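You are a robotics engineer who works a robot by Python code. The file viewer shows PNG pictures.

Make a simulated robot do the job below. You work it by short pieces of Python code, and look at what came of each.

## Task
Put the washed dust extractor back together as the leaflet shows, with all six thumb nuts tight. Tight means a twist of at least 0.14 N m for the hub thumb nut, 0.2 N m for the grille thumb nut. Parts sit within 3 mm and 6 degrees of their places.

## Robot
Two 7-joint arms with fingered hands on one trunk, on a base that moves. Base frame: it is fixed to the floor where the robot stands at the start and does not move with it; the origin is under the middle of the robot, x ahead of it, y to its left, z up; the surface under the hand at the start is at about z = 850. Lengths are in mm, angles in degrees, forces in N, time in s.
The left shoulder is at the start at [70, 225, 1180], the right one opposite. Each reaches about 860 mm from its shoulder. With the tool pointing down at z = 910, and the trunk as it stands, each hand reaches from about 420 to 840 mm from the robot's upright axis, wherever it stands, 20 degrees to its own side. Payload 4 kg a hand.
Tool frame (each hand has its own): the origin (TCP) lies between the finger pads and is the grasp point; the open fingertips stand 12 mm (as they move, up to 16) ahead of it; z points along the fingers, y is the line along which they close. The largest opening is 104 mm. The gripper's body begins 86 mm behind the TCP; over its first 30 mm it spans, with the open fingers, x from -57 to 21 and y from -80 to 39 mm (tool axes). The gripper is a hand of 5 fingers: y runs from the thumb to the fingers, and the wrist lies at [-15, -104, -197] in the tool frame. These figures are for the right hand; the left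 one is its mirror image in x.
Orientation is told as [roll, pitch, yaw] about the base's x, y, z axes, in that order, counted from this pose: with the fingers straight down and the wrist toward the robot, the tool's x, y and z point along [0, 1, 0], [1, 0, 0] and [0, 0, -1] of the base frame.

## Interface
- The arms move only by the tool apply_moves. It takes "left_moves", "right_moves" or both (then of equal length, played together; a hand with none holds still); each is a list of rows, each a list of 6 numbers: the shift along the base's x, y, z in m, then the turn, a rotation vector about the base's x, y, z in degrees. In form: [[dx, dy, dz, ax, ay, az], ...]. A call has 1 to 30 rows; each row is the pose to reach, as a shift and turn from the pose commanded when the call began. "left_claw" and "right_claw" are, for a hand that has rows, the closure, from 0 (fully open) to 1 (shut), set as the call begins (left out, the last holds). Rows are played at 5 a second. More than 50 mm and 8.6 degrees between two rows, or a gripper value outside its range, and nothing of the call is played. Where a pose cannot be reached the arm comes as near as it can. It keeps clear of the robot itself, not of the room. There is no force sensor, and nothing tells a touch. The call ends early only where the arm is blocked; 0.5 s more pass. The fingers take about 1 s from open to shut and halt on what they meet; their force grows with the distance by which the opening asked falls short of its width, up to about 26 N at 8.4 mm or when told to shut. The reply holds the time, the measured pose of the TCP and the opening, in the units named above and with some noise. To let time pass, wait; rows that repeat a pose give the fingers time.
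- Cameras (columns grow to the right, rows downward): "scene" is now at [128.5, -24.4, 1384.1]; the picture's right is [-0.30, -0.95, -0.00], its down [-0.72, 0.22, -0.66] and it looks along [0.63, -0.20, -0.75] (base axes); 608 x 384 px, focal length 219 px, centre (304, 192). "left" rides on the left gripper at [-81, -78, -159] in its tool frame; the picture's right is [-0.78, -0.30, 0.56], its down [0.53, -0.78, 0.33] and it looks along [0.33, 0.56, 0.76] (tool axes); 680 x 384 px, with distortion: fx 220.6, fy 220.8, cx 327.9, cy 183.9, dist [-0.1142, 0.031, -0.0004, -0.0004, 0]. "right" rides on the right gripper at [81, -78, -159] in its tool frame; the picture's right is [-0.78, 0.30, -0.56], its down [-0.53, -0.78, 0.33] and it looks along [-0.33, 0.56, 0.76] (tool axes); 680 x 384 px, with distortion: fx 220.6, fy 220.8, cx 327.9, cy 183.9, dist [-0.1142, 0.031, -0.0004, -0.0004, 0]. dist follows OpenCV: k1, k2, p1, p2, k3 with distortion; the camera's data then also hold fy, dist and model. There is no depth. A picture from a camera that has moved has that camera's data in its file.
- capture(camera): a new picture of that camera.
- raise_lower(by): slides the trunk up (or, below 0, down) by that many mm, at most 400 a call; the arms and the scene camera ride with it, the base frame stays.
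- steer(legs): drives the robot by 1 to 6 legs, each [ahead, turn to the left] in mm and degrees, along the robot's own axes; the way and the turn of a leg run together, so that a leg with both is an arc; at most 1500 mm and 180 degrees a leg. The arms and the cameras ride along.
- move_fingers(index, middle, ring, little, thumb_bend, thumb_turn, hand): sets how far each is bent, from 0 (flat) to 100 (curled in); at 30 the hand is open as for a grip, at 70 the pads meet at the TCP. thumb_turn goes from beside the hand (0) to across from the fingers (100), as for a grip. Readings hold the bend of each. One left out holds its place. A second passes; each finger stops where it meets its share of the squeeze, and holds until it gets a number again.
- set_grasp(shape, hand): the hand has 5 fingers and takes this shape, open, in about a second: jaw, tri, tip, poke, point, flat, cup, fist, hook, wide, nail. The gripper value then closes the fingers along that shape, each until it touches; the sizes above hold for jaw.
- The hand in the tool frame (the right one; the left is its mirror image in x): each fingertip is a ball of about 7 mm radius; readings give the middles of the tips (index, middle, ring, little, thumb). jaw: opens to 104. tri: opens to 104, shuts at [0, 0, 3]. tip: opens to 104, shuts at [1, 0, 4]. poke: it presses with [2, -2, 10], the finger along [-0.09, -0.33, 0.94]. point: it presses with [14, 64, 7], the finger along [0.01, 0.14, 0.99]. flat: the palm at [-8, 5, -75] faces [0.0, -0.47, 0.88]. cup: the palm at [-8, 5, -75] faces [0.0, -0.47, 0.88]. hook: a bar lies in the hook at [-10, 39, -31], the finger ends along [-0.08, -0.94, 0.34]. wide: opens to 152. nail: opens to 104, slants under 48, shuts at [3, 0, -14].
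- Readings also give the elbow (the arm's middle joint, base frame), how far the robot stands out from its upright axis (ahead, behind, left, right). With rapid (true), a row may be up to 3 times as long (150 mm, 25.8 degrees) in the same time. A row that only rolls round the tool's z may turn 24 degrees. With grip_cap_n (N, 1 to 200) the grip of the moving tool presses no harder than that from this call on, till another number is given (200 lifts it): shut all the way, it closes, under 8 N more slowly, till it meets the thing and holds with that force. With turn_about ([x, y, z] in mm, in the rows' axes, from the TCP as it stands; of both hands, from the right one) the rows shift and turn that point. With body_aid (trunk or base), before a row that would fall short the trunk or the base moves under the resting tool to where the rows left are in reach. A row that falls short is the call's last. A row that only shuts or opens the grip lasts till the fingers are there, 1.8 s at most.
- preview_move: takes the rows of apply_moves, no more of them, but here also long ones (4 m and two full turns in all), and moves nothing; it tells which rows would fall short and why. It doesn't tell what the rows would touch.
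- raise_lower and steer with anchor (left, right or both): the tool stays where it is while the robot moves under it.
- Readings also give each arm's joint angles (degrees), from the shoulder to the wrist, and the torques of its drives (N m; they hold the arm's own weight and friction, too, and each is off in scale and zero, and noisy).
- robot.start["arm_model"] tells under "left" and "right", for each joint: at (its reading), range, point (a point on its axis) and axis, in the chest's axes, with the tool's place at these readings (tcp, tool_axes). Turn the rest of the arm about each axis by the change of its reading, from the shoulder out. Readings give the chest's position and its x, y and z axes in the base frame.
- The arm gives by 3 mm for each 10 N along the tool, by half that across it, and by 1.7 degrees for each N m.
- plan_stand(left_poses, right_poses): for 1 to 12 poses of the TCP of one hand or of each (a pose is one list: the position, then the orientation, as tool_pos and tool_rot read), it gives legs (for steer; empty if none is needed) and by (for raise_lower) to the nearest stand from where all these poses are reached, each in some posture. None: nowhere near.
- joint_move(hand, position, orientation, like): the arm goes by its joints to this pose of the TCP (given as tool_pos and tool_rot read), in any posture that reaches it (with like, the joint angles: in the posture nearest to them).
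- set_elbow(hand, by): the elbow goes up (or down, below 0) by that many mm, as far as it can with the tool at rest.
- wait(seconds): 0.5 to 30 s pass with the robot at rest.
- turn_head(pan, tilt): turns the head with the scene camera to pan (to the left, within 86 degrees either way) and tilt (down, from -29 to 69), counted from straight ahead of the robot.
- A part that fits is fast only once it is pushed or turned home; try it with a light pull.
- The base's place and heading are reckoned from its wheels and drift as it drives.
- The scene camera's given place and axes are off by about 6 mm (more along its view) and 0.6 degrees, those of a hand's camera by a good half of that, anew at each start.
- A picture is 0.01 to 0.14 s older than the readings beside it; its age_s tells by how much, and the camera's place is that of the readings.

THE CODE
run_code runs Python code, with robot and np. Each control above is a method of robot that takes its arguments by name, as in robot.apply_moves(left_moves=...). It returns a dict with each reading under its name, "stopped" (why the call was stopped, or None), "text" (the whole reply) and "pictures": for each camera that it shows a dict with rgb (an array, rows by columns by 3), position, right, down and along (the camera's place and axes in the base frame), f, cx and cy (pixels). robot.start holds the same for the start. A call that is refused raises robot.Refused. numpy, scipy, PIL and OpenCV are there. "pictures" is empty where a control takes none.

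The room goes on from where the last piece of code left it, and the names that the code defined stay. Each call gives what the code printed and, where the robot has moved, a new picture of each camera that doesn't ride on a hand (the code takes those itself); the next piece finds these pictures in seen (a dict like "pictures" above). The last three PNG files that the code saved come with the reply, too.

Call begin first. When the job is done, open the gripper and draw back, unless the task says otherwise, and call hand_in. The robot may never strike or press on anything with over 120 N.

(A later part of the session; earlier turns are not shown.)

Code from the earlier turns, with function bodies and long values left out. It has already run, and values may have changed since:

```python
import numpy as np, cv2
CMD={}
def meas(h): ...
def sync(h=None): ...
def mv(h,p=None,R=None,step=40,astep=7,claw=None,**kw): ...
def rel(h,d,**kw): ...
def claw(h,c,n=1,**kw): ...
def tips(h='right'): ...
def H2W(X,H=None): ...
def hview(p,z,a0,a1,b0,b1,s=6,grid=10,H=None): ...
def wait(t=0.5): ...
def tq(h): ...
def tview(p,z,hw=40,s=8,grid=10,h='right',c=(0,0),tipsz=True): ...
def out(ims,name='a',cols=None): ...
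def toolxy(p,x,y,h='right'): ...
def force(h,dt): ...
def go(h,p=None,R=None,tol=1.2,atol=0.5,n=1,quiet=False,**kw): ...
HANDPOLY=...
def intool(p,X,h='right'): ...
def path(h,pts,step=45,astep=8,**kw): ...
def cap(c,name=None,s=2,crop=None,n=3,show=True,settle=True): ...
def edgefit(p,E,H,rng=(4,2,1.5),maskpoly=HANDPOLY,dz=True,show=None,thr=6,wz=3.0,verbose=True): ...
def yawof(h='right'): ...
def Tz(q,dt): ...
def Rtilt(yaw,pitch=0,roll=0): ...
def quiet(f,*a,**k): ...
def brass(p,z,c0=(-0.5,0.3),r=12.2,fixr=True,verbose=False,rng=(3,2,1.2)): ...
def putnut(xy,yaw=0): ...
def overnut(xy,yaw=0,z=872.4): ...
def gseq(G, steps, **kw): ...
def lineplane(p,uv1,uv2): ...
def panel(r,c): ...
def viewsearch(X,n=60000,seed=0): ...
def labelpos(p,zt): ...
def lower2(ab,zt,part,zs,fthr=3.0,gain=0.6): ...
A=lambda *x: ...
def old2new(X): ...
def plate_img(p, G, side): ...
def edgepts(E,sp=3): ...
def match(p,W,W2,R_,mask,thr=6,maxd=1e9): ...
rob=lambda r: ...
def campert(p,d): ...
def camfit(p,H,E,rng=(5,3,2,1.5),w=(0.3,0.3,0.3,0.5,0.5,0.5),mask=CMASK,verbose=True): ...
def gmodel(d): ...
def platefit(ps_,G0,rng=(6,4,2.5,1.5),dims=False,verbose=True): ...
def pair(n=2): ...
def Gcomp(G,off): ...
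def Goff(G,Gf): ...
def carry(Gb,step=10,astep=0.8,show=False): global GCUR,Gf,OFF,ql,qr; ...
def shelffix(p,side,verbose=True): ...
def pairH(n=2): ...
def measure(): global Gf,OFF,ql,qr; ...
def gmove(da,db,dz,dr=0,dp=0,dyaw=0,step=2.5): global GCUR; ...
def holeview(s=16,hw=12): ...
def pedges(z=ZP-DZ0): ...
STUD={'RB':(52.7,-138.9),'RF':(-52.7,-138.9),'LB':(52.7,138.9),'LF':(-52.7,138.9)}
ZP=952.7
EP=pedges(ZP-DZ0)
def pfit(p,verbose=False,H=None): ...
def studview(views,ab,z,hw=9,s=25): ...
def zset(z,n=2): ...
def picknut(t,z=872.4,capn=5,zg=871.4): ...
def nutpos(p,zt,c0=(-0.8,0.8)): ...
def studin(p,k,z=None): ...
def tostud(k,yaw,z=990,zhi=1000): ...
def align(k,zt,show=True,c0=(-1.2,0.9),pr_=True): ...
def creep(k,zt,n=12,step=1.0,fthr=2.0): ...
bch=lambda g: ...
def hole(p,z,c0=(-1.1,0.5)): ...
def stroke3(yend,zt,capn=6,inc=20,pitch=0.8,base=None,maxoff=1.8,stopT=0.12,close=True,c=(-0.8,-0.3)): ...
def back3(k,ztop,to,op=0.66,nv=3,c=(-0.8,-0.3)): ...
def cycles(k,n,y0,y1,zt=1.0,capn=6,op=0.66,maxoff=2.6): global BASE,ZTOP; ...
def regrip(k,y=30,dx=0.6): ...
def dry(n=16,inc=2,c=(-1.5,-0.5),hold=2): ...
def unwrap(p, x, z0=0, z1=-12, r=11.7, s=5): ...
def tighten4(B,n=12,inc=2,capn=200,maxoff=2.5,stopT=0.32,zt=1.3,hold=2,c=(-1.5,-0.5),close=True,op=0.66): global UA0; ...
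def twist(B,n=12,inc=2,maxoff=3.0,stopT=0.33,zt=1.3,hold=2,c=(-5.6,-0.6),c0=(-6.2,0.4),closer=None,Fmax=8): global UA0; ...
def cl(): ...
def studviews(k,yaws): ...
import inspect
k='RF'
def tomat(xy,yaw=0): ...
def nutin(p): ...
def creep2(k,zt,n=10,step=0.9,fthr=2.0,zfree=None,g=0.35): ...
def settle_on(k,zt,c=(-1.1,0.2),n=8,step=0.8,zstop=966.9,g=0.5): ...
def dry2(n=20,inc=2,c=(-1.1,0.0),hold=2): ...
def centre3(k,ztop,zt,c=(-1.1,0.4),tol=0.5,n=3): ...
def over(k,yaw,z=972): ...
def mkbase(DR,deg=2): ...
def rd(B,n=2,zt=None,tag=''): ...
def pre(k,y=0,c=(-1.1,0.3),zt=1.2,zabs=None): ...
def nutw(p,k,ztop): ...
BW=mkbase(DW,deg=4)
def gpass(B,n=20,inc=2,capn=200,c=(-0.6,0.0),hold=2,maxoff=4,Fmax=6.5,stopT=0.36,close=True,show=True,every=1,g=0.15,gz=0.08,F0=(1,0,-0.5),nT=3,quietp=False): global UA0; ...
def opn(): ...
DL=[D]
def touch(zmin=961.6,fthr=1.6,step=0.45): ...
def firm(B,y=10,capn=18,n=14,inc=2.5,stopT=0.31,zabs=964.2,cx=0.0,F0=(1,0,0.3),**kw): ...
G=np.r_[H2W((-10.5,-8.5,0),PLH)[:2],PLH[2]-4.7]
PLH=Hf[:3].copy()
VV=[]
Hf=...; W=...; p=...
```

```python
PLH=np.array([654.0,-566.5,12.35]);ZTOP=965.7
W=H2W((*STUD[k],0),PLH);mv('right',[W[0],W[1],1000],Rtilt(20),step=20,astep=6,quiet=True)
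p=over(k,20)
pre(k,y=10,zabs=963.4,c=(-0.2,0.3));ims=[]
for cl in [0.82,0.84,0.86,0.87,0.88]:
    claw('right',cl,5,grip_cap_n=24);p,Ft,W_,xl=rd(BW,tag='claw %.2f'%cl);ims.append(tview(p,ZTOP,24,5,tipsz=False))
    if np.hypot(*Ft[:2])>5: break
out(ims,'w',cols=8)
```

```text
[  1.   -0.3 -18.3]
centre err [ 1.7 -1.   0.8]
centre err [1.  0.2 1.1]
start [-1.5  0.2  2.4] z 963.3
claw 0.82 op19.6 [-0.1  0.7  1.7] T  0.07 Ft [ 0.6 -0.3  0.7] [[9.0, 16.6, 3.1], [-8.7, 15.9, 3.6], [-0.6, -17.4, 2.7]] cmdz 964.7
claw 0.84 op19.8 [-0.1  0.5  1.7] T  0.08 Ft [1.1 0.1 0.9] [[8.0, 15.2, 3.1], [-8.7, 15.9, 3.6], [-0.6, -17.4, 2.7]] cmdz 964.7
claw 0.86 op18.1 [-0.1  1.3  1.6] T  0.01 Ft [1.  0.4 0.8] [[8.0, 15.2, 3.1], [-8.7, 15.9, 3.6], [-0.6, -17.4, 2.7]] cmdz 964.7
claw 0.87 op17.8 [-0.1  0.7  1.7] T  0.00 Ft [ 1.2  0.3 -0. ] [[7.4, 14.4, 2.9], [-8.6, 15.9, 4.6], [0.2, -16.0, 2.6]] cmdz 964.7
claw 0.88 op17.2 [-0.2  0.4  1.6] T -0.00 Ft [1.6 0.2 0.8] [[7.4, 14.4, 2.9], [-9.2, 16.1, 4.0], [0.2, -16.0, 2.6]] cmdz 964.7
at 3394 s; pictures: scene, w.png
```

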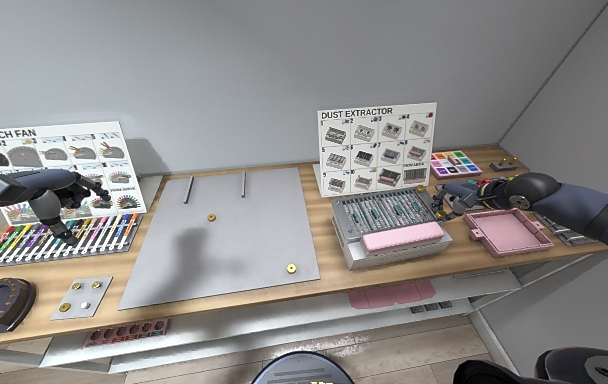

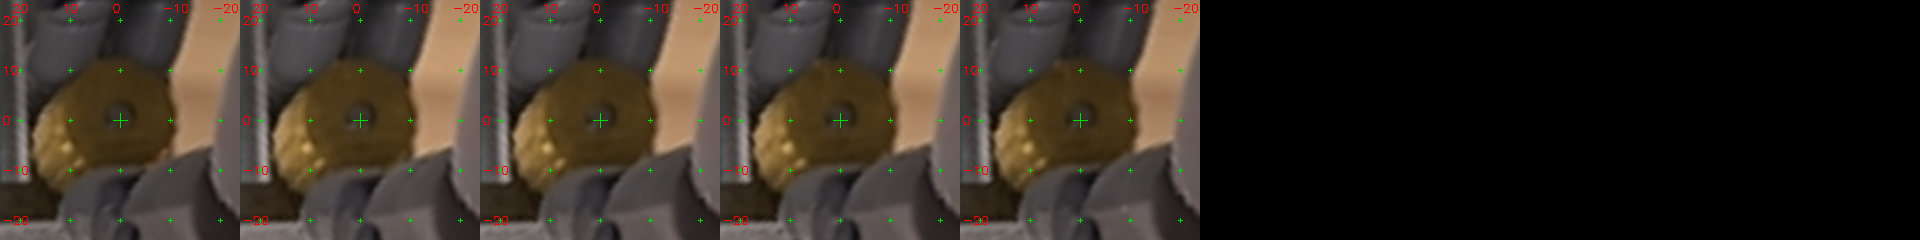

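```python
D=gpass(BW,inc=2.5,n=18,stopT=0.32,close=False,maxoff=2.6,Fmax=5.5,c=(-0.5,0.4),F0=(1,0,0.3));DL.append(D)
```

```text
10.0 op17.2 (-0.2, 0.9) T -0.01 Ft [1.6 0.3 0.6] tips [[7.4, 14.4], [-9.2, 16.1], [0.2, -16.0]] z 964.0
  7.5 op18.1 ( 0.0, 0.4) T  0.02 Ft [2.8 0.1 0.6] tips [[7.4, 14.0], [-8.3, 16.0], [0.2, -16.0]] z 963.6
  5.0 op17.2 (-0.8,-0.0) T  0.03 Ft [ 1.9 -0.2  0. ] tips [[8.3, 14.1], [-8.3, 16.0], [-0.4, -15.1]] z 964.2
  2.5 op17.7 (-0.7, 0.1) T  0.08 Ft [1.1 0.5 0.2] tips [[8.8, 12.8], [-8.3, 16.0], [-1.3, -15.8]] z 963.8
 -0.0 op17.5 (-1.0, 0.5) T  0.14 Ft [2.8 0.4 0.1] tips [[8.8, 12.8], [-8.8, 16.0], [-1.3, -15.8]] z 963.8
 -2.5 op16.4 (-0.4, 0.2) T  0.19 Ft [ 2.  -0.2 -0.1] tips [[7.8, 14.2], [-8.8, 16.0], [-1.1, -15.4]] z 964.1
 -5.0 op17.1 (-1.3, 0.5) T  0.12 Ft [0.7 0.3 0.6] tips [[7.8, 14.2], [-9.2, 15.6], [0.3, -15.4]] z 964.4
 -7.5 op17.1 (-1.0,-0.1) T  0.16 Ft [0.4 0.1 1.1] tips [[8.6, 14.1], [-9.2, 15.7], [0.3, -15.4]] z 963.4
-10.0 op17.1 (-1.1,-0.1) T  0.23 Ft [1.  0.4 0.7] tips [[8.4, 12.7], [-9.2, 15.7], [0.3, -15.4]] z 963.5
-12.5 op17.1 (-1.1, 0.3) T  0.23 Ft [1.2 0.  0.5] tips [[8.4, 12.7], [-9.2, 15.7], [0.3, -15.4]] z 963.7
-15.0 op17.1 (-0.5, 1.3) T  0.18 Ft [ 0.9 -0.8  0.7] tips [[7.9, 13.6], [-9.0, 16.0], [0.1, -16.0]] z 964.8
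-17.5 op17.1 ( 0.2, 0.9) T  0.16 Ft [-0.1 -0.5  0.7] tips [[8.5, 14.1], [-9.0, 16.0], [0.1, -16.0]] z 963.7
-20.0 op17.7 ( 0.2, 1.3) T  0.15 Ft [ 0.6 -0.4  0.2] tips [[8.5, 14.1], [-10.0, 15.9], [-0.8, -15.0]] z 963.9
-22.5 op17.2 ( 1.4, 0.7) T  0.27 Ft [-0.4 -0.4  0.7] tips [[8.6, 14.8], [-9.2, 15.1], [-0.8, -15.0]] z 962.7
-25.0 op17.7 ( 1.5, 1.1) T  0.17 Ft [-1.9  0.4  0.8] tips [[7.2, 16.3], [-8.6, 15.2], [1.0, -16.2]] z 964.1
-27.5 op17.5 ( 2.7, 1.5) T  0.17 Ft [-3.   0.4  0.9] tips [[9.6, 16.6], [-8.4, 15.3], [0.2, -15.2]] z 963.9
drift end -28 meanT 0.154 sd 0.067 maxF 3.1
at 3411 s; pictures: scene, w.png, u.png
```

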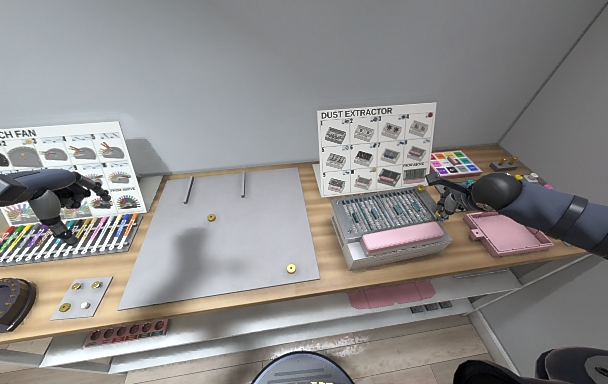

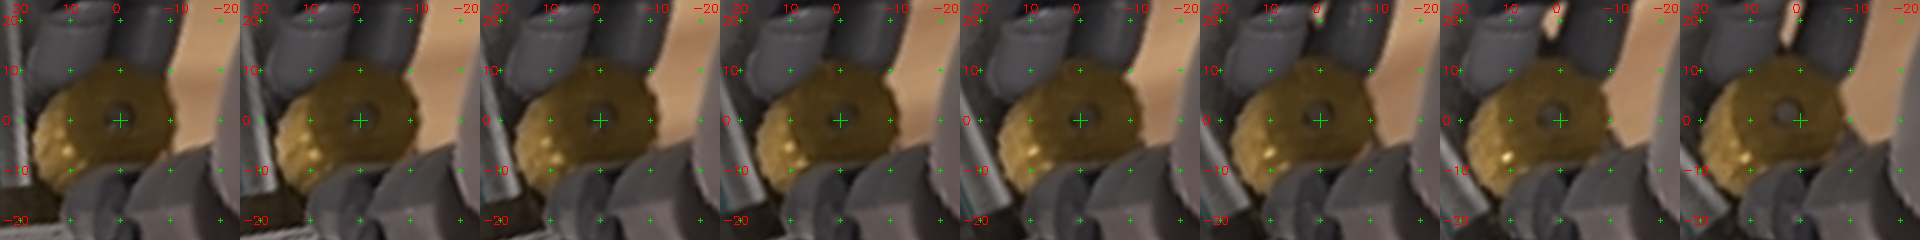

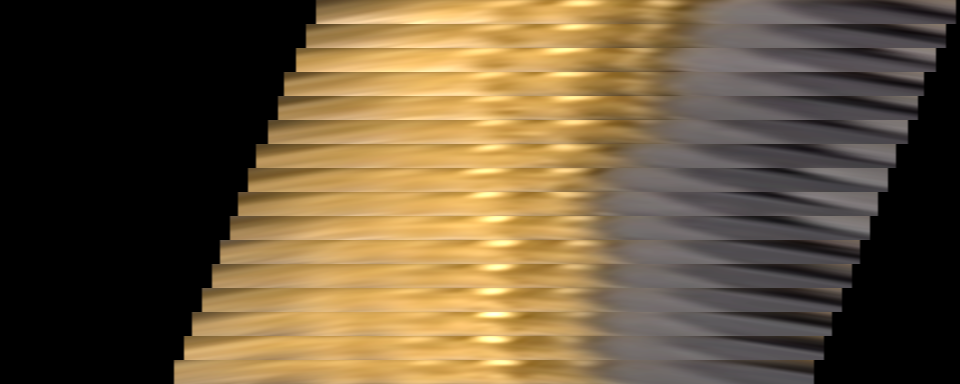

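```python
def firm(B,y=10,cl=0.91,capn=26,n=14,inc=2.5,stopT=0.31,zabs=963.3,cx=-0.6,F0=(1,0,0.5),**kw):
    pre(k,y=y,zabs=zabs,c=(cx,0.3))
    for c_ in np.arange(0.82,cl+0.001,0.03) if cl>0.85 else []: claw('right',float(c_),4,grip_cap_n=capn)
    claw('right',cl,4,grip_cap_n=capn)
    D=gpass(B,close=False,inc=inc,n=n,stopT=stopT,maxoff=2.8,Fmax=5.5,c=(-0.8,0.3),F0=F0,**kw);opn();DL.append(D)
    T=np.array([d['W'][-1] for d in D]);print('best mean of 3: %.3f'%max(np.convolve(T,np.ones(3)/3,'valid')) if len(T)>2 else 'short')
    return D
opn();D=firm(BW,cl=0.91,n=16)
```

```text
centre err [0.5 0.1 0.1]
start [-0.3 -0.1  3.1] z 962.6
 10.0 op15.5 (-1.0, 0.1) T -0.02 Ft [1.2 1.  1.3] tips [[7.6, 13.4], [-8.6, 14.4], [0.7, -15.9]] z 963.7
  7.5 op15.4 (-1.0, 0.2) T -0.02 Ft [1.3 0.5 0.7] tips [[7.6, 13.4], [-8.6, 14.4], [-0.1, -16.4]] z 963.6
  5.0 op15.2 (-1.1, 0.4) T -0.02 Ft [1.3 0.5 0.3] tips [[7.5, 13.2], [-8.5, 15.2], [-1.4, -14.8]] z 963.7
  2.5 op15.1 (-1.3,-0.1) T  0.07 Ft [2.9 0.6 0.2] tips [[7.5, 13.2], [-8.5, 15.2], [-1.3, -15.6]] z 963.5
  0.0 op15.5 (-1.7, 0.2) T  0.09 Ft [1.6 1.1 0. ] tips [[7.5, 13.2], [-8.5, 15.2], [-1.0, -16.0]] z 963.8
 -2.5 op15.4 (-1.5, 0.2) T  0.09 Ft [ 1.7  2.2 -0.8] tips [[7.9, 11.9], [-7.4, 16.2], [-1.2, -15.9]] z 963.5
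 -5.0 op15.5 (-2.2,-0.0) T  0.21 Ft [3.  1.1 0. ] tips [[7.9, 11.9], [-7.4, 16.2], [-0.1, -15.5]] z 964.0
 -7.5 op15.4 (-2.4, 0.0) T  0.21 Ft [ 3.2  0.6 -0. ] tips [[7.9, 11.2], [-7.4, 16.2], [-0.1, -15.5]] z 963.8
-10.0 op15.0 (-2.9,-0.1) T  0.19 Ft [ 3.3  0.1 -0. ] tips [[7.9, 11.2], [-8.9, 15.9], [0.2, -16.0]] z 963.6
-12.5 op15.0 (-3.0, 0.1) T  0.25 Ft [ 3.4 -0.1 -0.5] tips [[7.9, 11.2], [-8.9, 15.9], [0.2, -16.0]] z 963.7
-15.0 op15.0 (-3.0, 0.1) T  0.28 Ft [ 3.5 -0.1 -0.6] tips [[7.9, 11.2], [-8.9, 15.9], [0.2, -15.9]] z 963.6
-17.5 op15.0 (-3.4, 0.3) T  0.27 Ft [ 4.  -0.3 -0.5] tips [[7.1, 10.9], [-8.9, 15.9], [0.2, -15.9]] z 963.8
-20.0 op16.1 (-2.3, 0.7) T  0.29 Ft [ 2.   2.1 -0.8] tips [[8.0, 11.4], [-5.2, 17.3], [0.5, -14.6]] z 963.0
-22.5 op16.1 (-3.5, 0.5) T  0.22 Ft [ 2.1  1.8 -0.2] tips [[7.8, 9.0], [-7.1, 16.1], [8.3, -8.9]] z 963.0
-25.0 op8.5 (-1.6,-0.3) T -0.03 Ft [ 3.7  7.4 -0.3] tips [[8.2, 10.8], [-8.7, 9.7], [7.2, 0.9]] z 964.5
side end -25 meanT 0.150 sd 0.113 maxF 8.3
best mean of 3: 0.280
at 3445 s; pictures: scene, w.png, u.png
```

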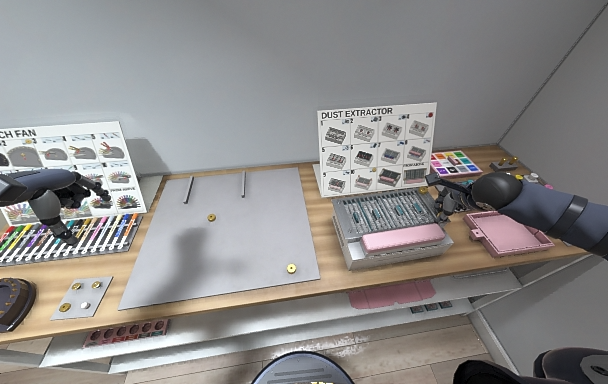

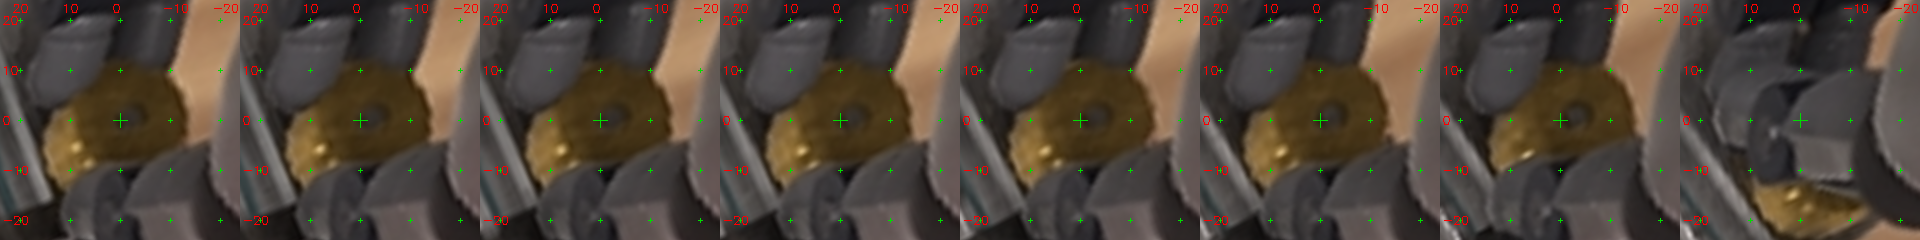

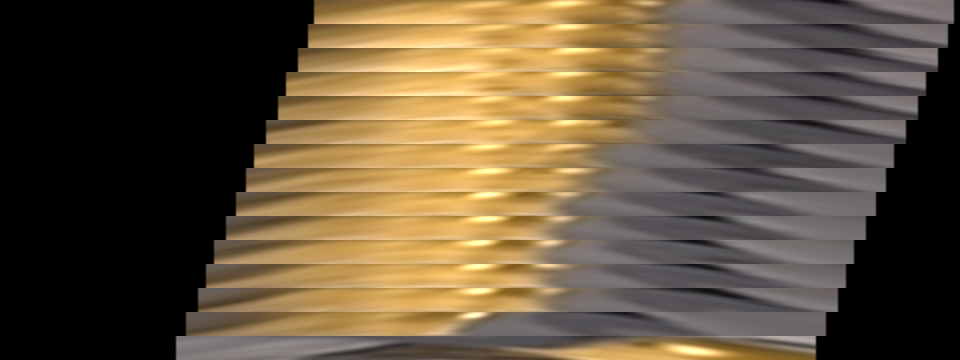

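```python
def refit(G=None,show=True):
    global PLH
    sync('right');y=yawof();mv('right',CMD['right'][0]*[1,1,0]+[0,0,max(995,CMD['right'][0][2])],Rtilt(y),step=6,quiet=True)
    W=H2W((0,-120,0),PLH);go('right',[W[0],W[1],1090],Rtilt(20),step=20,astep=6,quiet=True);wait(0.5)
    p=cap('right');best=None
    for da in (0,-4,-8,4):
        for db in (0,-5,5):
            for dth in (0,-1.5,-3,1.5):
                G=np.r_[H2W((da,db,0),PLH)[:2],PLH[2]+dth]
                import io,contextlib
                b=io.StringIO()
                with contextlib.redirect_stdout(b): Hf=edgefit(p,EP,G,rng=(4,2,1.5),maskpoly=HANDPOLY,verbose=True,wz=6.0)
                inl=int(b.getvalue().split('inl')[1].split()[0])
                if best is None or inl>best[0]: best=(inl,Hf)
        if best[0]>215: break
    Hf=edgefit(p,EP,best[1],rng=(3,2,1.5),maskpoly=HANDPOLY,verbose=True,wz=6.0);p['Hf']=Hf
    if show: out([hview(p,961,-150,80,-170,170,s=3,grid=10,H=Hf)],'b',cols=1)
    return Hf,p
Hf,p=refit();print(PLH)
```

```text
fit [651.51, -568.09, 10.42, 1.24] n 260 inl 193 med 0.13
[ 654.   -566.5    12.35]
at 3450 s; pictures: scene, b.png
```

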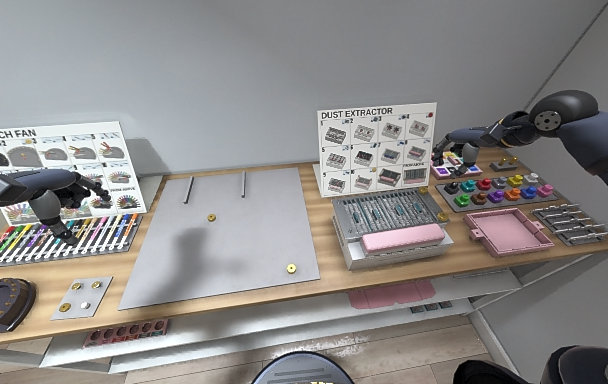

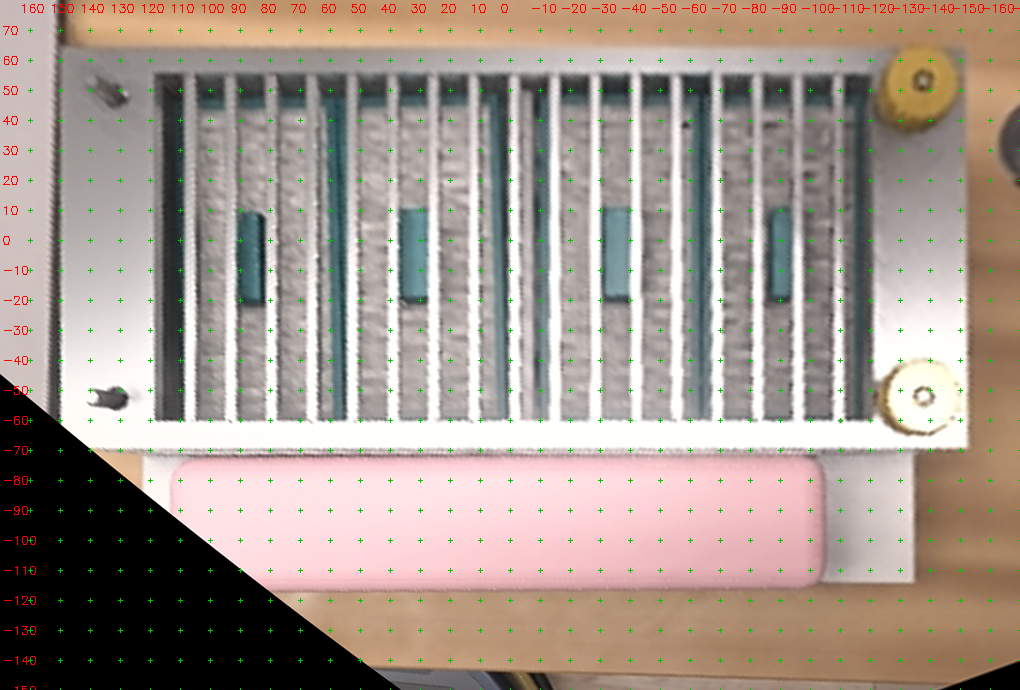

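```python
PLH=np.array([651.0,-568.3,10.48]);k='RB';ZTOP=965.6
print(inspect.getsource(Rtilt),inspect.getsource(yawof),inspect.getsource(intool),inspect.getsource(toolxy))
src=inspect.getsource(gpass).replace("        if np.hypot(*W[:2])>Fmax","        if tp_[4][1]>-12.8 or tp_[4][0]>4 or tp_[0][1]<8.5: why='climb';break\n        if np.hypot(*W[:2])>Fmax")
exec(src,globals())
W=H2W((*STUD[k],0),PLH);mv('right',[W[0],W[1],1000],Rtilt(0),step=20,astep=6,quiet=True)
p=over(k,0);out([tview(p,ZTOP,30,8)],'a')
```

```text
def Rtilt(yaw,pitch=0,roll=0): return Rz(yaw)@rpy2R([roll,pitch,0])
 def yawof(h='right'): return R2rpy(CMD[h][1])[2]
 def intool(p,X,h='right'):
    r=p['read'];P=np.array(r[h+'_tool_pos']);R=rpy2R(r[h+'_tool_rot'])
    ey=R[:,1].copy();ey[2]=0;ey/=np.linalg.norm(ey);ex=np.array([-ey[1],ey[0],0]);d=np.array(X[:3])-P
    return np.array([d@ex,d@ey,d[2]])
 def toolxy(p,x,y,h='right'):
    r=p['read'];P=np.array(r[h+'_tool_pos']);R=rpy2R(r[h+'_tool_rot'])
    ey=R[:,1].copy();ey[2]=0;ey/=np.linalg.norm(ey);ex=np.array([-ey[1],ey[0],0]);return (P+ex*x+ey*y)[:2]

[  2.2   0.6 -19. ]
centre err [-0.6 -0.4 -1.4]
at 3458 s; pictures: scene, a.png
```

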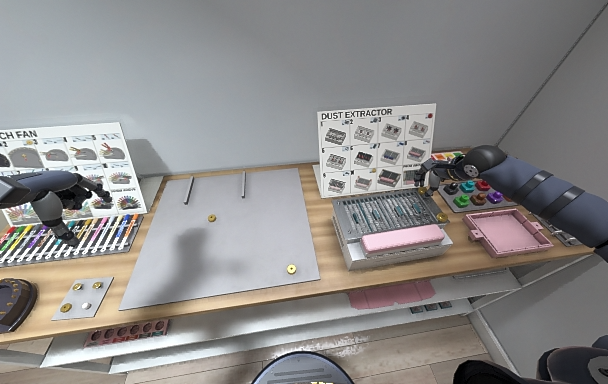

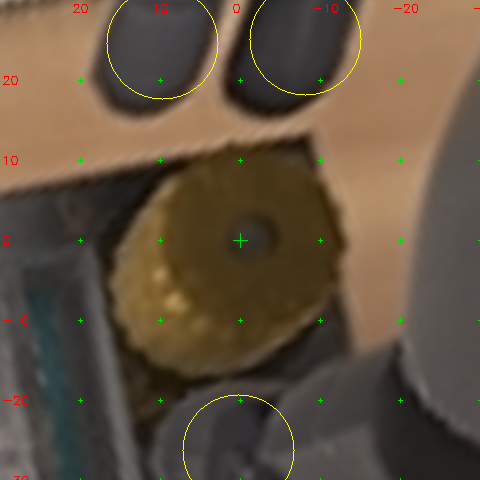

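```python
mv('right',CMD['right'][0]+[0,0,1],Rtilt(-20,-2.5),quiet=True)
pre(k,y=-30,zabs=964.6,c=(-0.6,0.3));DB_=[dry2(n=18,inc=2.5,c=(-0.6,0))]
BRB=mkbase(DB_,deg=2)
print(np.round(DB_[0][0]['q']),np.round(DB_[0][-1]['q']),'resid',np.round(np.std([Tz(d['q'],d['t']-BRB(d['y']))[-1] for d in DB_[0][1:]]),3))
D=firm(BRB,y=-30,cl=0.90,n=16,stopT=0.27,nT=2,zabs=963.3)
```

```text
centre err [-0.1  0.1  0.5]
start [-1.1  0.7  0.6] z 965.0
[ 52.  66. -57. 103.  38. -76.  72.] [  56.   50.  -56.   91.   31. -109.  104.] resid 0.014
centre err [-0.2 -0.1  0.6]
start [0.1 0.3 2. ] z 963.6
-30.0 op15.4 (-0.7, 0.4) T -0.06 Ft [ 1.6  1.7 -0.2] tips [[8.6, 13.5], [-8.5, 14.4], [1.5, -15.6]] z 964.2
-32.5 op16.2 (-1.4, 0.7) T -0.05 Ft [2.  1.1 0.7] tips [[9.2, 13.1], [-8.4, 16.1], [-0.4, -16.2]] z 964.2
-35.0 op15.8 (-1.7, 0.4) T  0.01 Ft [ 2.3  0.5 -0.3] tips [[8.1, 11.6], [-8.4, 16.1], [-1.1, -15.8]] z 964.2
-37.5 op15.9 (-2.3, 0.8) T  0.05 Ft [ 2.7 -0.2 -0.4] tips [[8.1, 11.6], [-8.4, 16.1], [-1.1, -15.8]] z 964.7
-40.0 op15.7 (-2.1, 0.4) T  0.09 Ft [2.  0.6 0.1] tips [[8.1, 11.6], [-8.4, 16.1], [-1.0, -15.8]] z 964.4
-42.5 op15.9 (-2.0, 0.4) T  0.11 Ft [2.1 1.3 0.1] tips [[8.4, 11.9], [-8.1, 16.3], [0.1, -16.6]] z 964.3
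-45.0 op15.8 (-2.5, 0.4) T  0.14 Ft [1.1 0.8 0.2] tips [[8.3, 10.5], [-8.1, 16.3], [0.0, -15.4]] z 964.3
-47.5 op15.7 (-2.5, 0.7) T  0.18 Ft [2.  2.1 0.3] tips [[8.3, 10.5], [-8.1, 16.3], [0.1, -15.3]] z 964.2
-50.0 op16.3 (-3.7, 1.0) T  0.20 Ft [3.7 1.3 0.3] tips [[8.3, 10.5], [-8.3, 15.5], [0.1, -15.3]] z 964.6
drift end -50 meanT 0.091 sd 0.078 maxF 3.9
best mean of 3: 0.170
at 3505 s; pictures: scene, w.png, u.png
```

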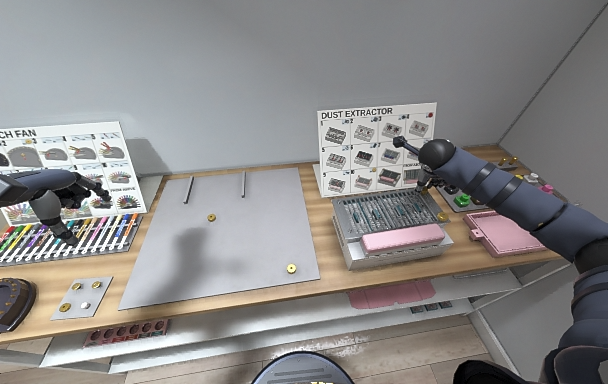

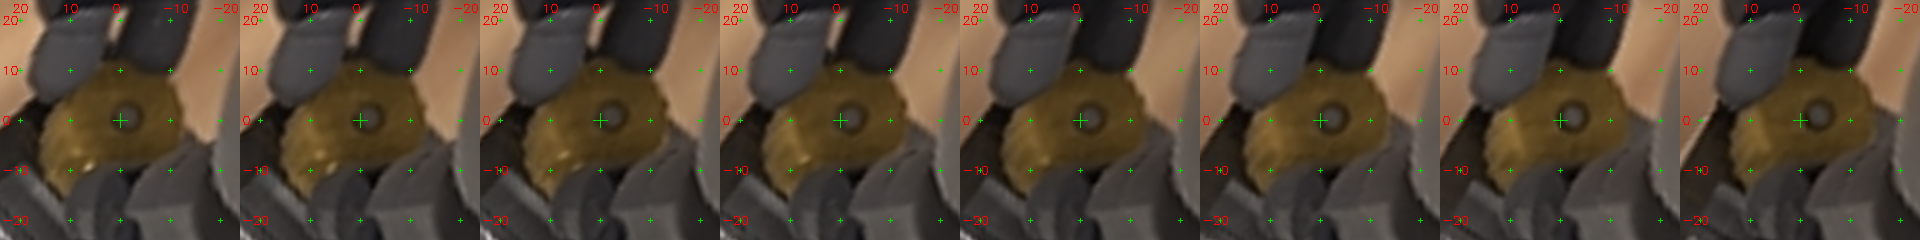

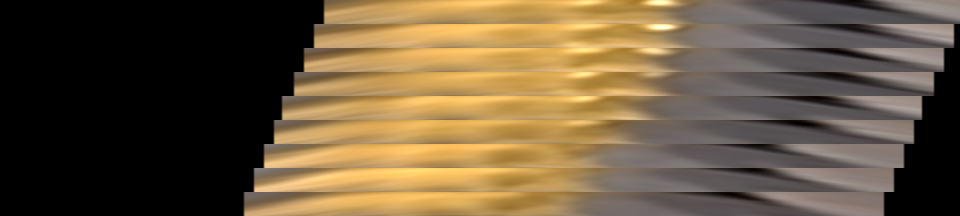

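```python
def firm(B,y=10,cl=0.91,capn=26,n=14,inc=2.5,stopT=0.27,zabs=963.3,cx=0.6,F0=(2.5,0,0.5),maxoff=3.6,nT=2,c=(-0.3,0.3),**kw):
    pre(k,y=y,zabs=zabs,c=(cx,0.3))
    for c_ in np.arange(0.82,cl-0.005,0.03): claw('right',float(c_),4,grip_cap_n=capn)
    claw('right',cl,4,grip_cap_n=capn)
    D=gpass(B,close=False,inc=inc,n=n,stopT=stopT,maxoff=maxoff,Fmax=5.5,c=c,F0=F0,nT=nT,**kw);opn();DL.append(D)
    T=np.array([d['W'][-1] for d in D]);print('best mean of 3: %.3f'%max(np.convolve(T,np.ones(3)/3,'valid')) if len(T)>2 else 'short')
    return D
D=firm(BRB,y=-30,cl=0.90,n=18,zabs=963.0)
```

```text
centre err [ 0.1 -0.6  0.7]
start [0.9 0.4 2.4] z 963.2
-30.0 op13.0 ( 0.8,-0.3) T -0.08 Ft [2.  0.1 4.3] tips [[8.6, 12.6], [-8.8, 13.1], [1.8, -14.1]] z 963.5
-32.5 op11.2 ( 0.3, 0.0) T -0.01 Ft [1.2 0.5 3.9] tips [[8.7, 11.5], [-8.8, 13.1], [2.1, -13.4]] z 963.4
-35.0 op11.4 (-0.0, 0.3) T -0.03 Ft [1.1 0.4 3.1] tips [[7.8, 11.0], [-8.8, 13.1], [1.2, -14.7]] z 964.1
-37.5 op11.7 ( 1.0, 0.0) T  0.02 Ft [1.7 0.5 1.2] tips [[10.0, 11.4], [-8.8, 13.1], [1.7, -14.1]] z 963.7
-40.0 op11.2 ( 0.9, 0.3) T  0.02 Ft [ 1.1 -0.5  2.5] tips [[7.8, 11.8], [-9.7, 12.5], [1.2, -14.5]] z 963.7
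-42.5 op12.3 ( 1.4, 0.1) T  0.03 Ft [ 0.8 -0.8  2.4] tips [[9.2, 11.0], [-7.9, 12.3], [1.2, -14.5]] z 964.0
-45.0 op9.7 ( 1.5, 0.0) T  0.02 Ft [ 0.2 -1.6  2.4] tips [[9.0, 11.0], [-9.2, 12.8], [1.3, -14.7]] z 963.9
-47.5 op9.3 ( 2.7, 0.0) T -0.03 Ft [-0.1 -0.2  1.8] tips [[9.0, 12.0], [-9.2, 12.8], [0.0, -14.8]] z 963.1
-50.0 op10.1 ( 3.1, 0.2) T -0.05 Ft [-0.5 -0.1  3. ] tips [[8.8, 11.8], [-9.2, 12.8], [0.0, -14.8]] z 963.4
-52.5 op10.2 ( 3.5, 0.2) T -0.01 Ft [ 0.8 -0.5  3. ] tips [[9.2, 11.8], [-8.3, 11.9], [-0.1, -14.6]] z 963.6
-55.0 op10.1 ( 3.1, 0.8) T  0.03 Ft [1.5 1.3 0.3] tips [[9.2, 11.8], [-8.3, 11.9], [-0.2, -14.5]] z 964.2
-57.5 op10.0 ( 3.8, 0.3) T  0.04 Ft [ 1.1  1.1 -0.5] tips [[9.5, 12.9], [-8.3, 11.9], [-0.2, -14.5]] z 963.6
-60.0 op10.1 ( 4.4,-0.4) T -0.05 Ft [-1.5  0.2  2.5] tips [[9.5, 12.9], [-9.1, 10.6], [-0.2, -14.5]] z 963.6
-62.5 op10.0 ( 4.4,-0.8) T  0.02 Ft [ 0.  -0.  -0.6] tips [[9.5, 12.9], [-9.1, 10.6], [-0.2, -14.5]] z 964.0
drift end -63 meanT 0.000 sd 0.030 maxF 2.0
best mean of 3: 0.025
at 3538 s; pictures: scene, w.png, u.png
```

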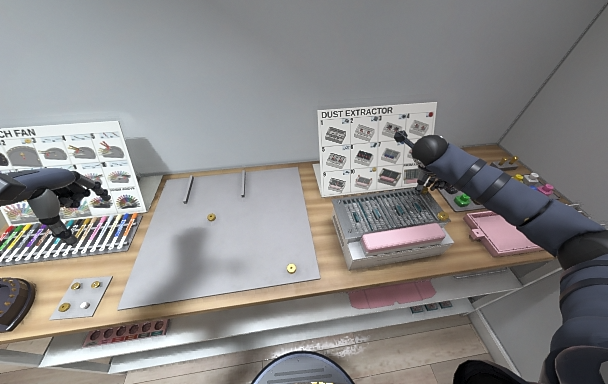

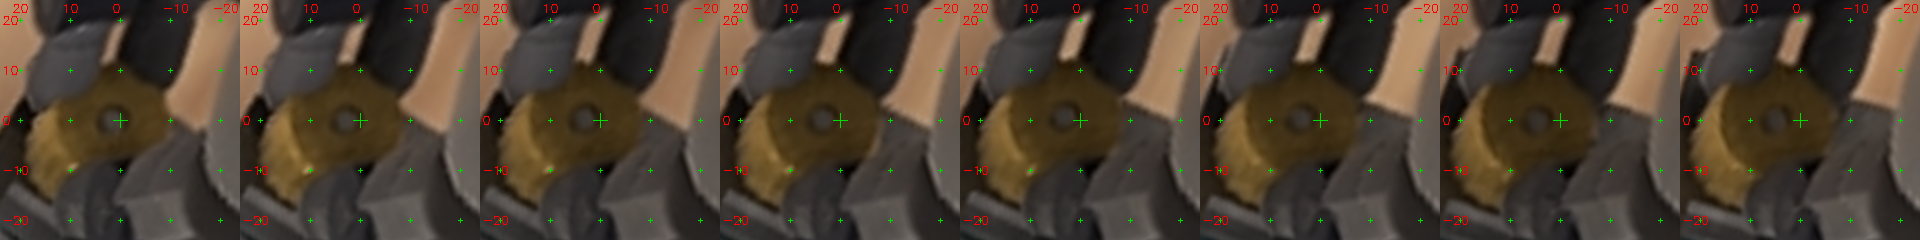

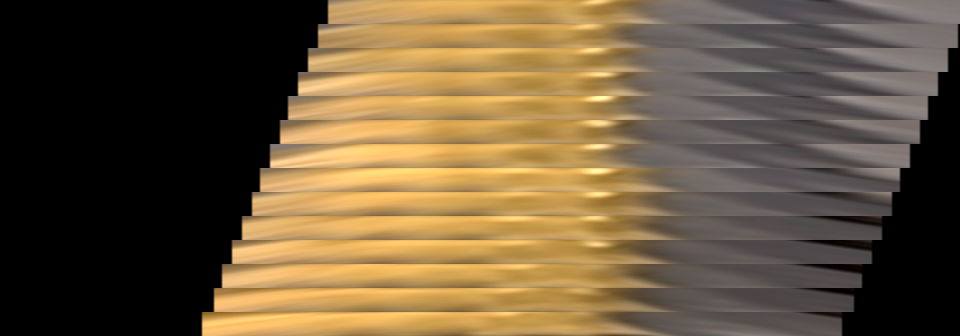

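```python
D=firm(BRB,y=-30,cl=0.905,n=18,zabs=963.9,cx=0.2,F0=(2.2,0,0))
```

```text
centre err [ 0.8 -0.4  0.7]
start [0.8 0.7 1.3] z 964.3
-30.0 op15.3 (-0.5, 1.0) T -0.06 Ft [ 1.5  0.7 -0.7] tips [[7.7, 12.0], [-8.7, 15.7], [1.1, -15.0]] z 965.3
-32.5 op15.3 (-0.6, 1.1) T -0.07 Ft [ 1.8 -1.2 -0.1] tips [[10.6, 12.9], [-9.2, 16.6], [0.3, -15.5]] z 965.4
-35.0 op15.4 (-0.7, 1.1) T  0.02 Ft [ 3.4 -0.4 -1.9] tips [[8.8, 13.2], [-9.2, 16.6], [0.6, -15.3]] z 965.3
-37.5 op15.4 (-1.2, 1.2) T  0.06 Ft [ 2.8 -0.7 -0.6] tips [[8.8, 13.2], [-9.2, 16.6], [-1.8, -15.9]] z 965.4
-40.0 op14.9 (-1.0, 1.0) T  0.08 Ft [ 3.5  0.  -0.2] tips [[9.6, 12.0], [-9.2, 16.6], [-0.2, -15.3]] z 965.1
-42.5 op15.3 (-1.2, 1.1) T  0.16 Ft [ 3.6  0.3 -0.5] tips [[9.6, 12.0], [-10.1, 15.6], [0.0, -15.5]] z 965.2
-45.0 op15.3 (-0.6, 0.6) T  0.20 Ft [ 3.9 -0.1 -0.5] tips [[9.6, 12.0], [-8.5, 16.8], [0.0, -15.5]] z 964.3
-47.5 op15.3 (-1.7, 0.9) T  0.20 Ft [ 3.7 -0.2 -1. ] tips [[8.4, 11.7], [-9.1, 16.7], [0.2, -14.4]] z 964.9
-50.0 op15.3 (-2.3, 1.5) T  0.24 Ft [ 3.9 -0.1 -0.4] tips [[8.4, 11.7], [-9.1, 16.7], [-1.4, -14.8]] z 965.8
-52.5 op15.4 (-2.6, 1.8) T  0.23 Ft [ 3.5 -0.5 -0.4] tips [[8.8, 10.7], [-9.1, 16.7], [-0.4, -15.7]] z 966.2
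-55.0 op15.5 (-2.3, 2.0) T  0.22 Ft [ 2.4  0.2 -0.1] tips [[8.8, 10.7], [-8.9, 17.7], [-0.4, -15.7]] z 966.3
-57.5 op15.4 (-1.9, 1.9) T  0.24 Ft [ 2.8 -0.3  0. ] tips [[8.8, 10.7], [-7.9, 17.0], [-0.4, -15.7]] z 965.9
-60.0 op15.6 (-1.6, 1.8) T  0.27 Ft [ 3.3 -0.2  0.2] tips [[8.8, 10.7], [-7.5, 17.1], [0.8, -15.7]] z 965.9
-62.5 op15.9 (-1.9, 1.8) T  0.24 Ft [1.7 0.1 0.2] tips [[8.8, 10.7], [-7.5, 17.1], [0.5, -15.2]] z 965.9
-65.0 op15.9 (-0.9, 2.1) T  0.27 Ft [1.3 0.9 0.4] tips [[10.0, 12.8], [-10.4, 15.3], [0.5, -15.2]] z 965.4
-67.5 op16.2 (-1.5, 2.4) T  0.19 Ft [ 0.4 -0.3 -1.4] tips [[9.4, 12.1], [-10.4, 15.3], [0.5, -15.2]] z 965.8
-70.0 op14.8 (-2.9, 2.0) T  0.12 Ft [ 3.9  2.9 -2.4] tips [[8.1, 10.2], [-9.5, 17.0], [7.1, -11.3]] z 965.6
climb end -70 meanT 0.167 sd 0.095 maxF 4.9
best mean of 3: 0.263
at 3570 s; pictures: scene, w.png, u.png
```

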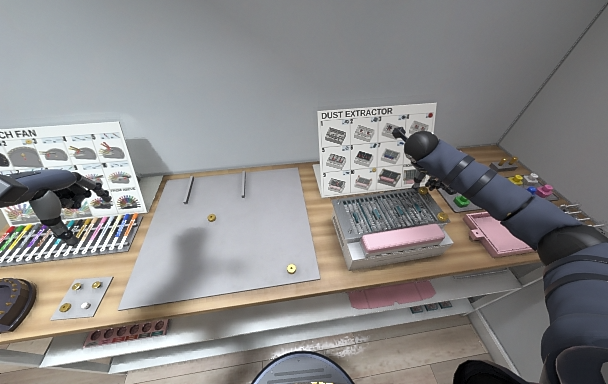

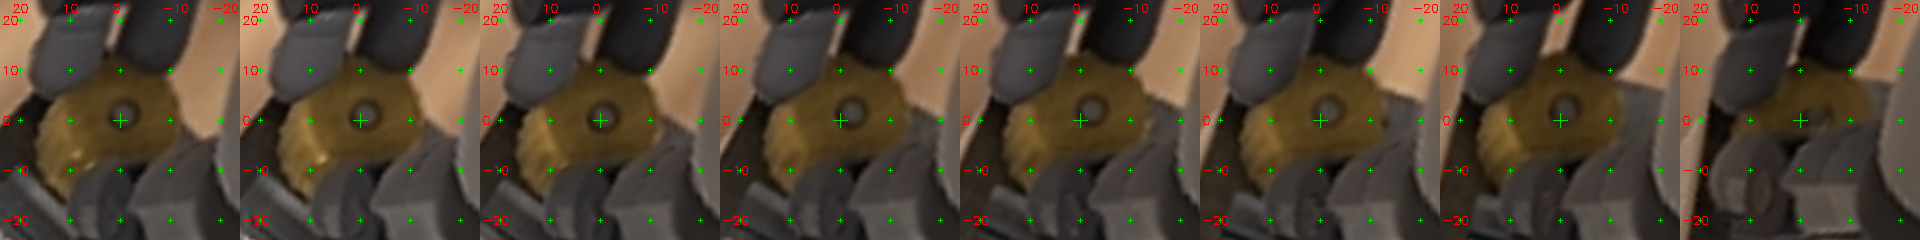

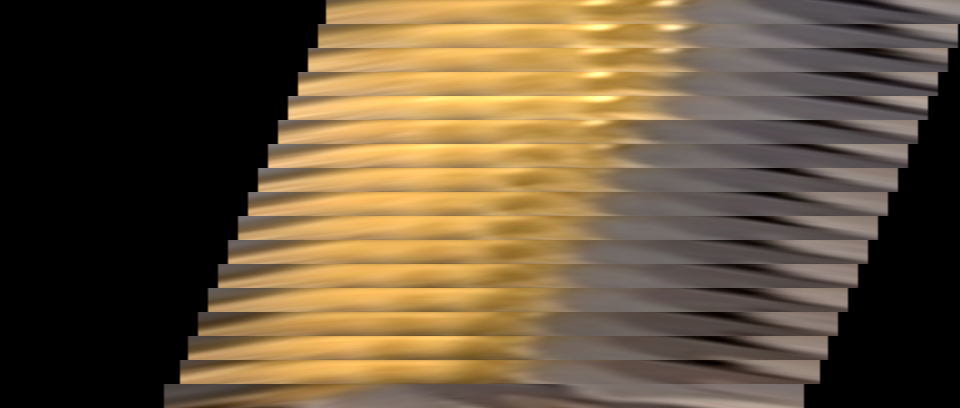

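```python
D=firm(BRB,y=-30,cl=0.91,n=18,zabs=963.6,cx=0.0,F0=(2.2,0,0.3),stopT=0.285)
```

```text
centre err [-0.7  0.  -0.9]
start [0.2 0.7 1.6] z 964.0
-30.0 op16.7 (-0.2, 1.0) T  0.01 Ft [ 0.7 -1.2  1. ] tips [[9.0, 12.8], [-9.0, 16.0], [0.3, -16.1]] z 963.8
-32.5 op16.2 (-0.9, 1.2) T  0.03 Ft [2.1 0.1 1.9] tips [[9.0, 13.1], [-10.0, 15.5], [1.1, -14.7]] z 963.2
-35.0 op16.1 (-0.8, 0.6) T  0.05 Ft [ 2.7 -0.4  0.4] tips [[8.5, 13.5], [-7.9, 16.2], [1.4, -14.5]] z 963.5
-37.5 op16.1 (-1.4, 1.0) T  0.00 Ft [3.4 0.7 0.5] tips [[8.5, 12.8], [-7.9, 16.2], [0.9, -15.8]] z 963.9
-40.0 op16.1 (-1.5, 1.0) T  0.03 Ft [3.9 1.  0.2] tips [[8.5, 12.8], [-7.9, 16.2], [-0.9, -15.3]] z 963.5
-42.5 op16.5 (-2.4, 1.4) T  0.03 Ft [ 2.9 -0.4  0.2] tips [[8.7, 12.0], [-9.0, 16.5], [-0.3, -14.8]] z 964.0
-45.0 op15.7 (-2.3, 1.2) T  0.06 Ft [ 4.5 -0.3  0.6] tips [[8.7, 12.0], [-9.6, 15.6], [-0.3, -14.8]] z 964.0
-47.5 op16.8 (-2.8, 1.5) T  0.15 Ft [4.  1.  0.3] tips [[8.7, 12.0], [-7.9, 16.3], [-0.4, -15.0]] z 964.1
-50.0 op15.6 (-1.7, 0.9) T  0.10 Ft [2.8 1.8 0.4] tips [[8.7, 12.0], [-7.5, 16.1], [-0.4, -15.0]] z 963.6
-52.5 op15.5 (-2.4, 1.3) T  0.15 Ft [3.9 0.3 0.5] tips [[8.5, 11.3], [-8.3, 14.9], [-0.4, -15.0]] z 964.5
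-55.0 op15.9 (-2.3, 0.8) T  0.22 Ft [4.3 0.2 0.1] tips [[7.7, 12.1], [-8.3, 14.9], [0.6, -14.9]] z 963.6
-57.5 op15.9 (-2.7, 0.9) T  0.22 Ft [3.9 0.  0.4] tips [[8.4, 10.3], [-6.8, 17.0], [0.0, -16.1]] z 963.3
-60.0 op16.7 (-2.9, 1.3) T  0.24 Ft [3.8 0.1 0.4] tips [[8.4, 10.3], [-11.7, 17.1], [1.1, -14.9]] z 963.7
-62.5 op16.2 (-0.2, 1.2) T  0.16 Ft [-1.8 -2.3  0.5] tips [[8.8, 12.5], [-11.3, 15.8], [1.6, -14.0]] z 963.1
-65.0 op16.3 (-0.5, 1.6) T  0.10 Ft [-1.2 -0.4 -0. ] tips [[8.8, 12.5], [-10.0, 15.9], [0.8, -15.4]] z 963.4
-67.5 op16.2 ( 0.2, 1.3) T  0.06 Ft [-0.5 -0.2 -0.2] tips [[8.0, 13.1], [-9.1, 16.0], [0.8, -15.4]] z 962.9
-70.0 op16.2 (-0.2, 1.8) T  0.09 Ft [ 0.2  0.2 -0.1] tips [[9.1, 11.8], [-9.7, 17.4], [0.2, -14.8]] z 963.2
-72.5 op15.9 (-0.2, 2.0) T  0.13 Ft [2.7 1.3 1.8] tips [[8.9, 13.2], [-9.7, 17.4], [-0.8, -14.8]] z 963.2
-75.0 op15.7 (-0.6, 2.3) T  0.19 Ft [2.4 1.5 0.6] tips [[8.9, 12.9], [-7.8, 17.0], [-0.8, -14.8]] z 963.9
None end -75 meanT 0.111 sd 0.072 maxF 4.5
best mean of 3: 0.227
at 3606 s; pictures: scene, w.png, u.png
```

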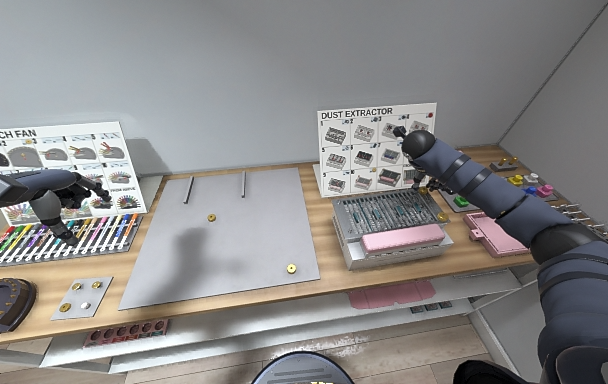

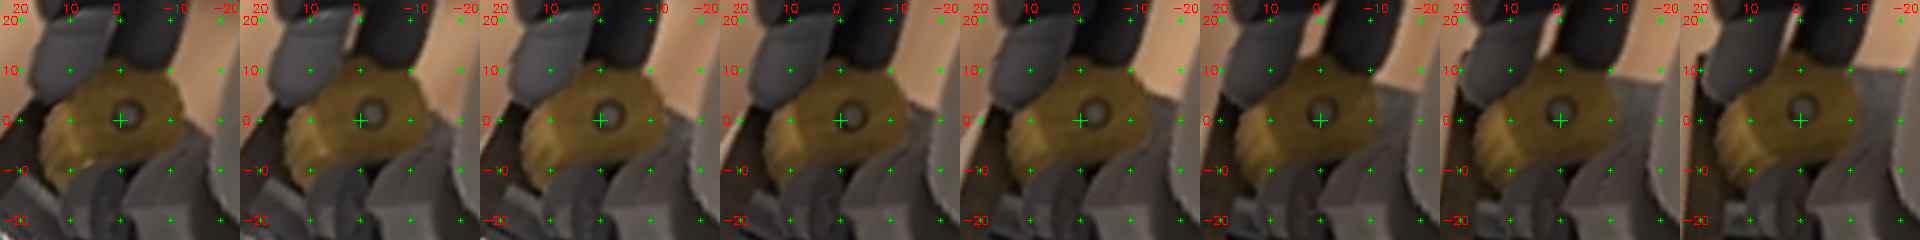

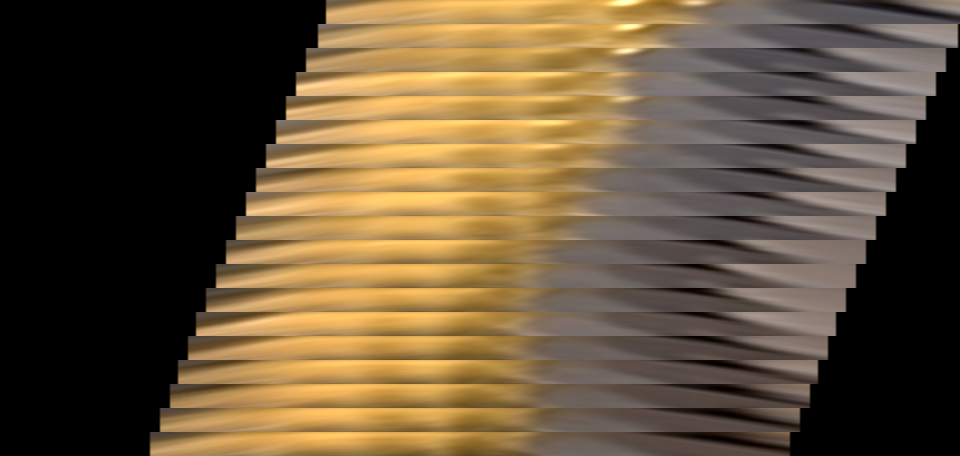

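```python
D=firm(BRB,y=-25,cl=0.915,n=18,zabs=964.4,cx=0.3,F0=(2.8,0,0),stopT=0.285)
```

```text
centre err [-0.4  0.4  0.7]
start [-0.4  0.4  0.2] z 965.4
-25.0 op15.8 ( 0.6, 1.6) T  0.02 Ft [ 0.2 -3.2 -0.2] tips [[8.1, 14.7], [-8.6, 16.0], [0.2, -14.6]] z 964.3
-27.5 op15.8 ( 0.0, 1.5) T  0.08 Ft [ 0.3 -3.9 -0.1] tips [[7.5, 14.1], [-8.6, 16.0], [-1.1, -15.6]] z 964.3
-30.0 op15.5 ( 0.1, 1.7) T  0.13 Ft [ 2.4 -2.5 -0.4] tips [[8.2, 13.6], [-8.6, 16.0], [-1.1, -15.6]] z 964.2
-32.5 op15.5 (-0.8, 2.2) T  0.21 Ft [ 2.1 -1.9 -0.7] tips [[8.2, 13.6], [-8.6, 16.0], [-2.2, -14.8]] z 965.0
-35.0 op15.4 (-0.2, 1.8) T  0.28 Ft [ 4.  -0.9 -0.8] tips [[8.2, 13.6], [-8.6, 16.0], [-2.2, -14.8]] z 964.3
-37.5 op15.4 ( 0.1, 1.8) T  0.31 Ft [ 3.  -0.7 -0.9] tips [[8.2, 13.6], [-8.6, 16.0], [-1.4, -15.0]] z 964.1
torque end -37 meanT 0.199 sd 0.087 maxF 4.1
best mean of 3: 0.264
at 3630 s; pictures: scene, w.png, u.png
```

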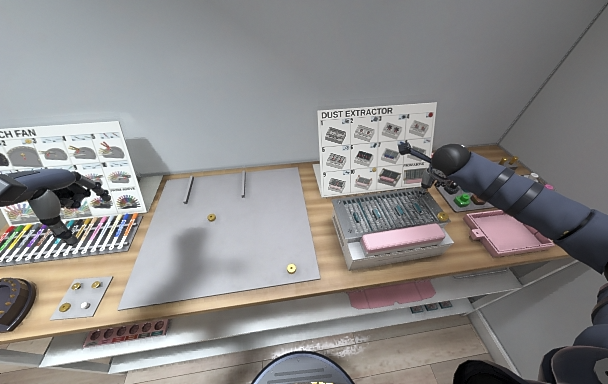

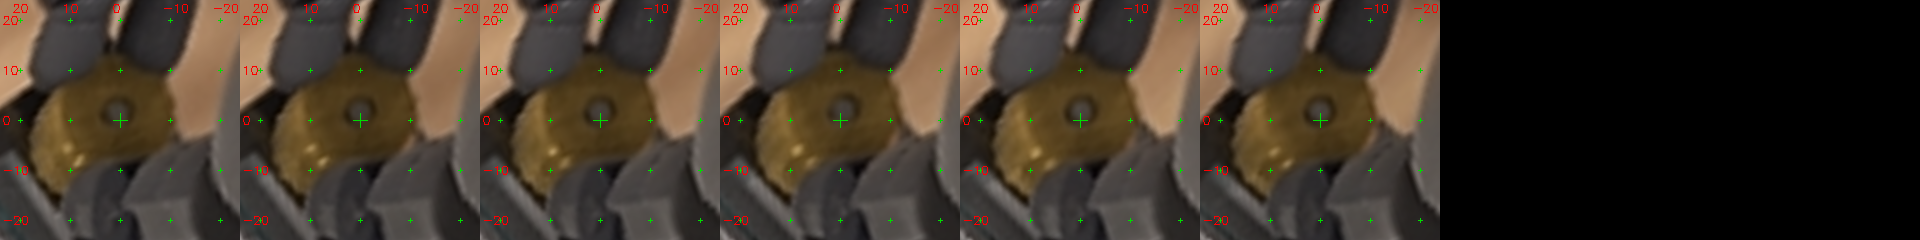

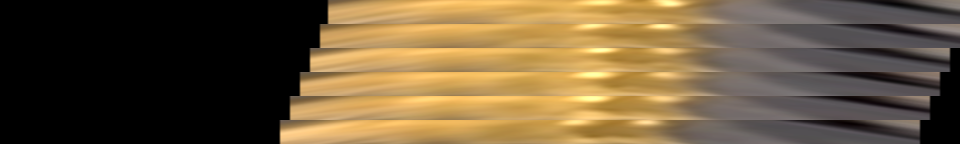

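```python
Hf,p=refit(show=False);print(PLH)
STUD['LB']=(51.5,138.0);STUD['LF']=(-52.5,138.0)
for kk in ['LB','LF']: print(kk,H2W((*STUD[kk],0),PLH))
W=H2W((*STUD['LB'],0),PLH)
path('right',[([W[0],W[1],1040],[0,0,40]),([W[0],W[1],1000],[0,0,40])],step=20,astep=6)
```

```text
fit [651.13, -567.7, 10.47, 1.36] n 245 inl 194 med 0.13
[ 651.   -568.3    10.48]
LB [ 676.54  -423.235    0.   ]
LF [ 574.275 -442.151    0.   ]
right t 3639.3 pos [ 677.  -423.5  999.7] rot [-0.3  0.2 40.1] err [ 0.46  -0.265 -0.3  ] aerr [-0.358 -0.04   0.101] open 35.4 q [ 59.  48. -60. 111.  60. -68.  22.]
at 3639 s; pictures: scene
```

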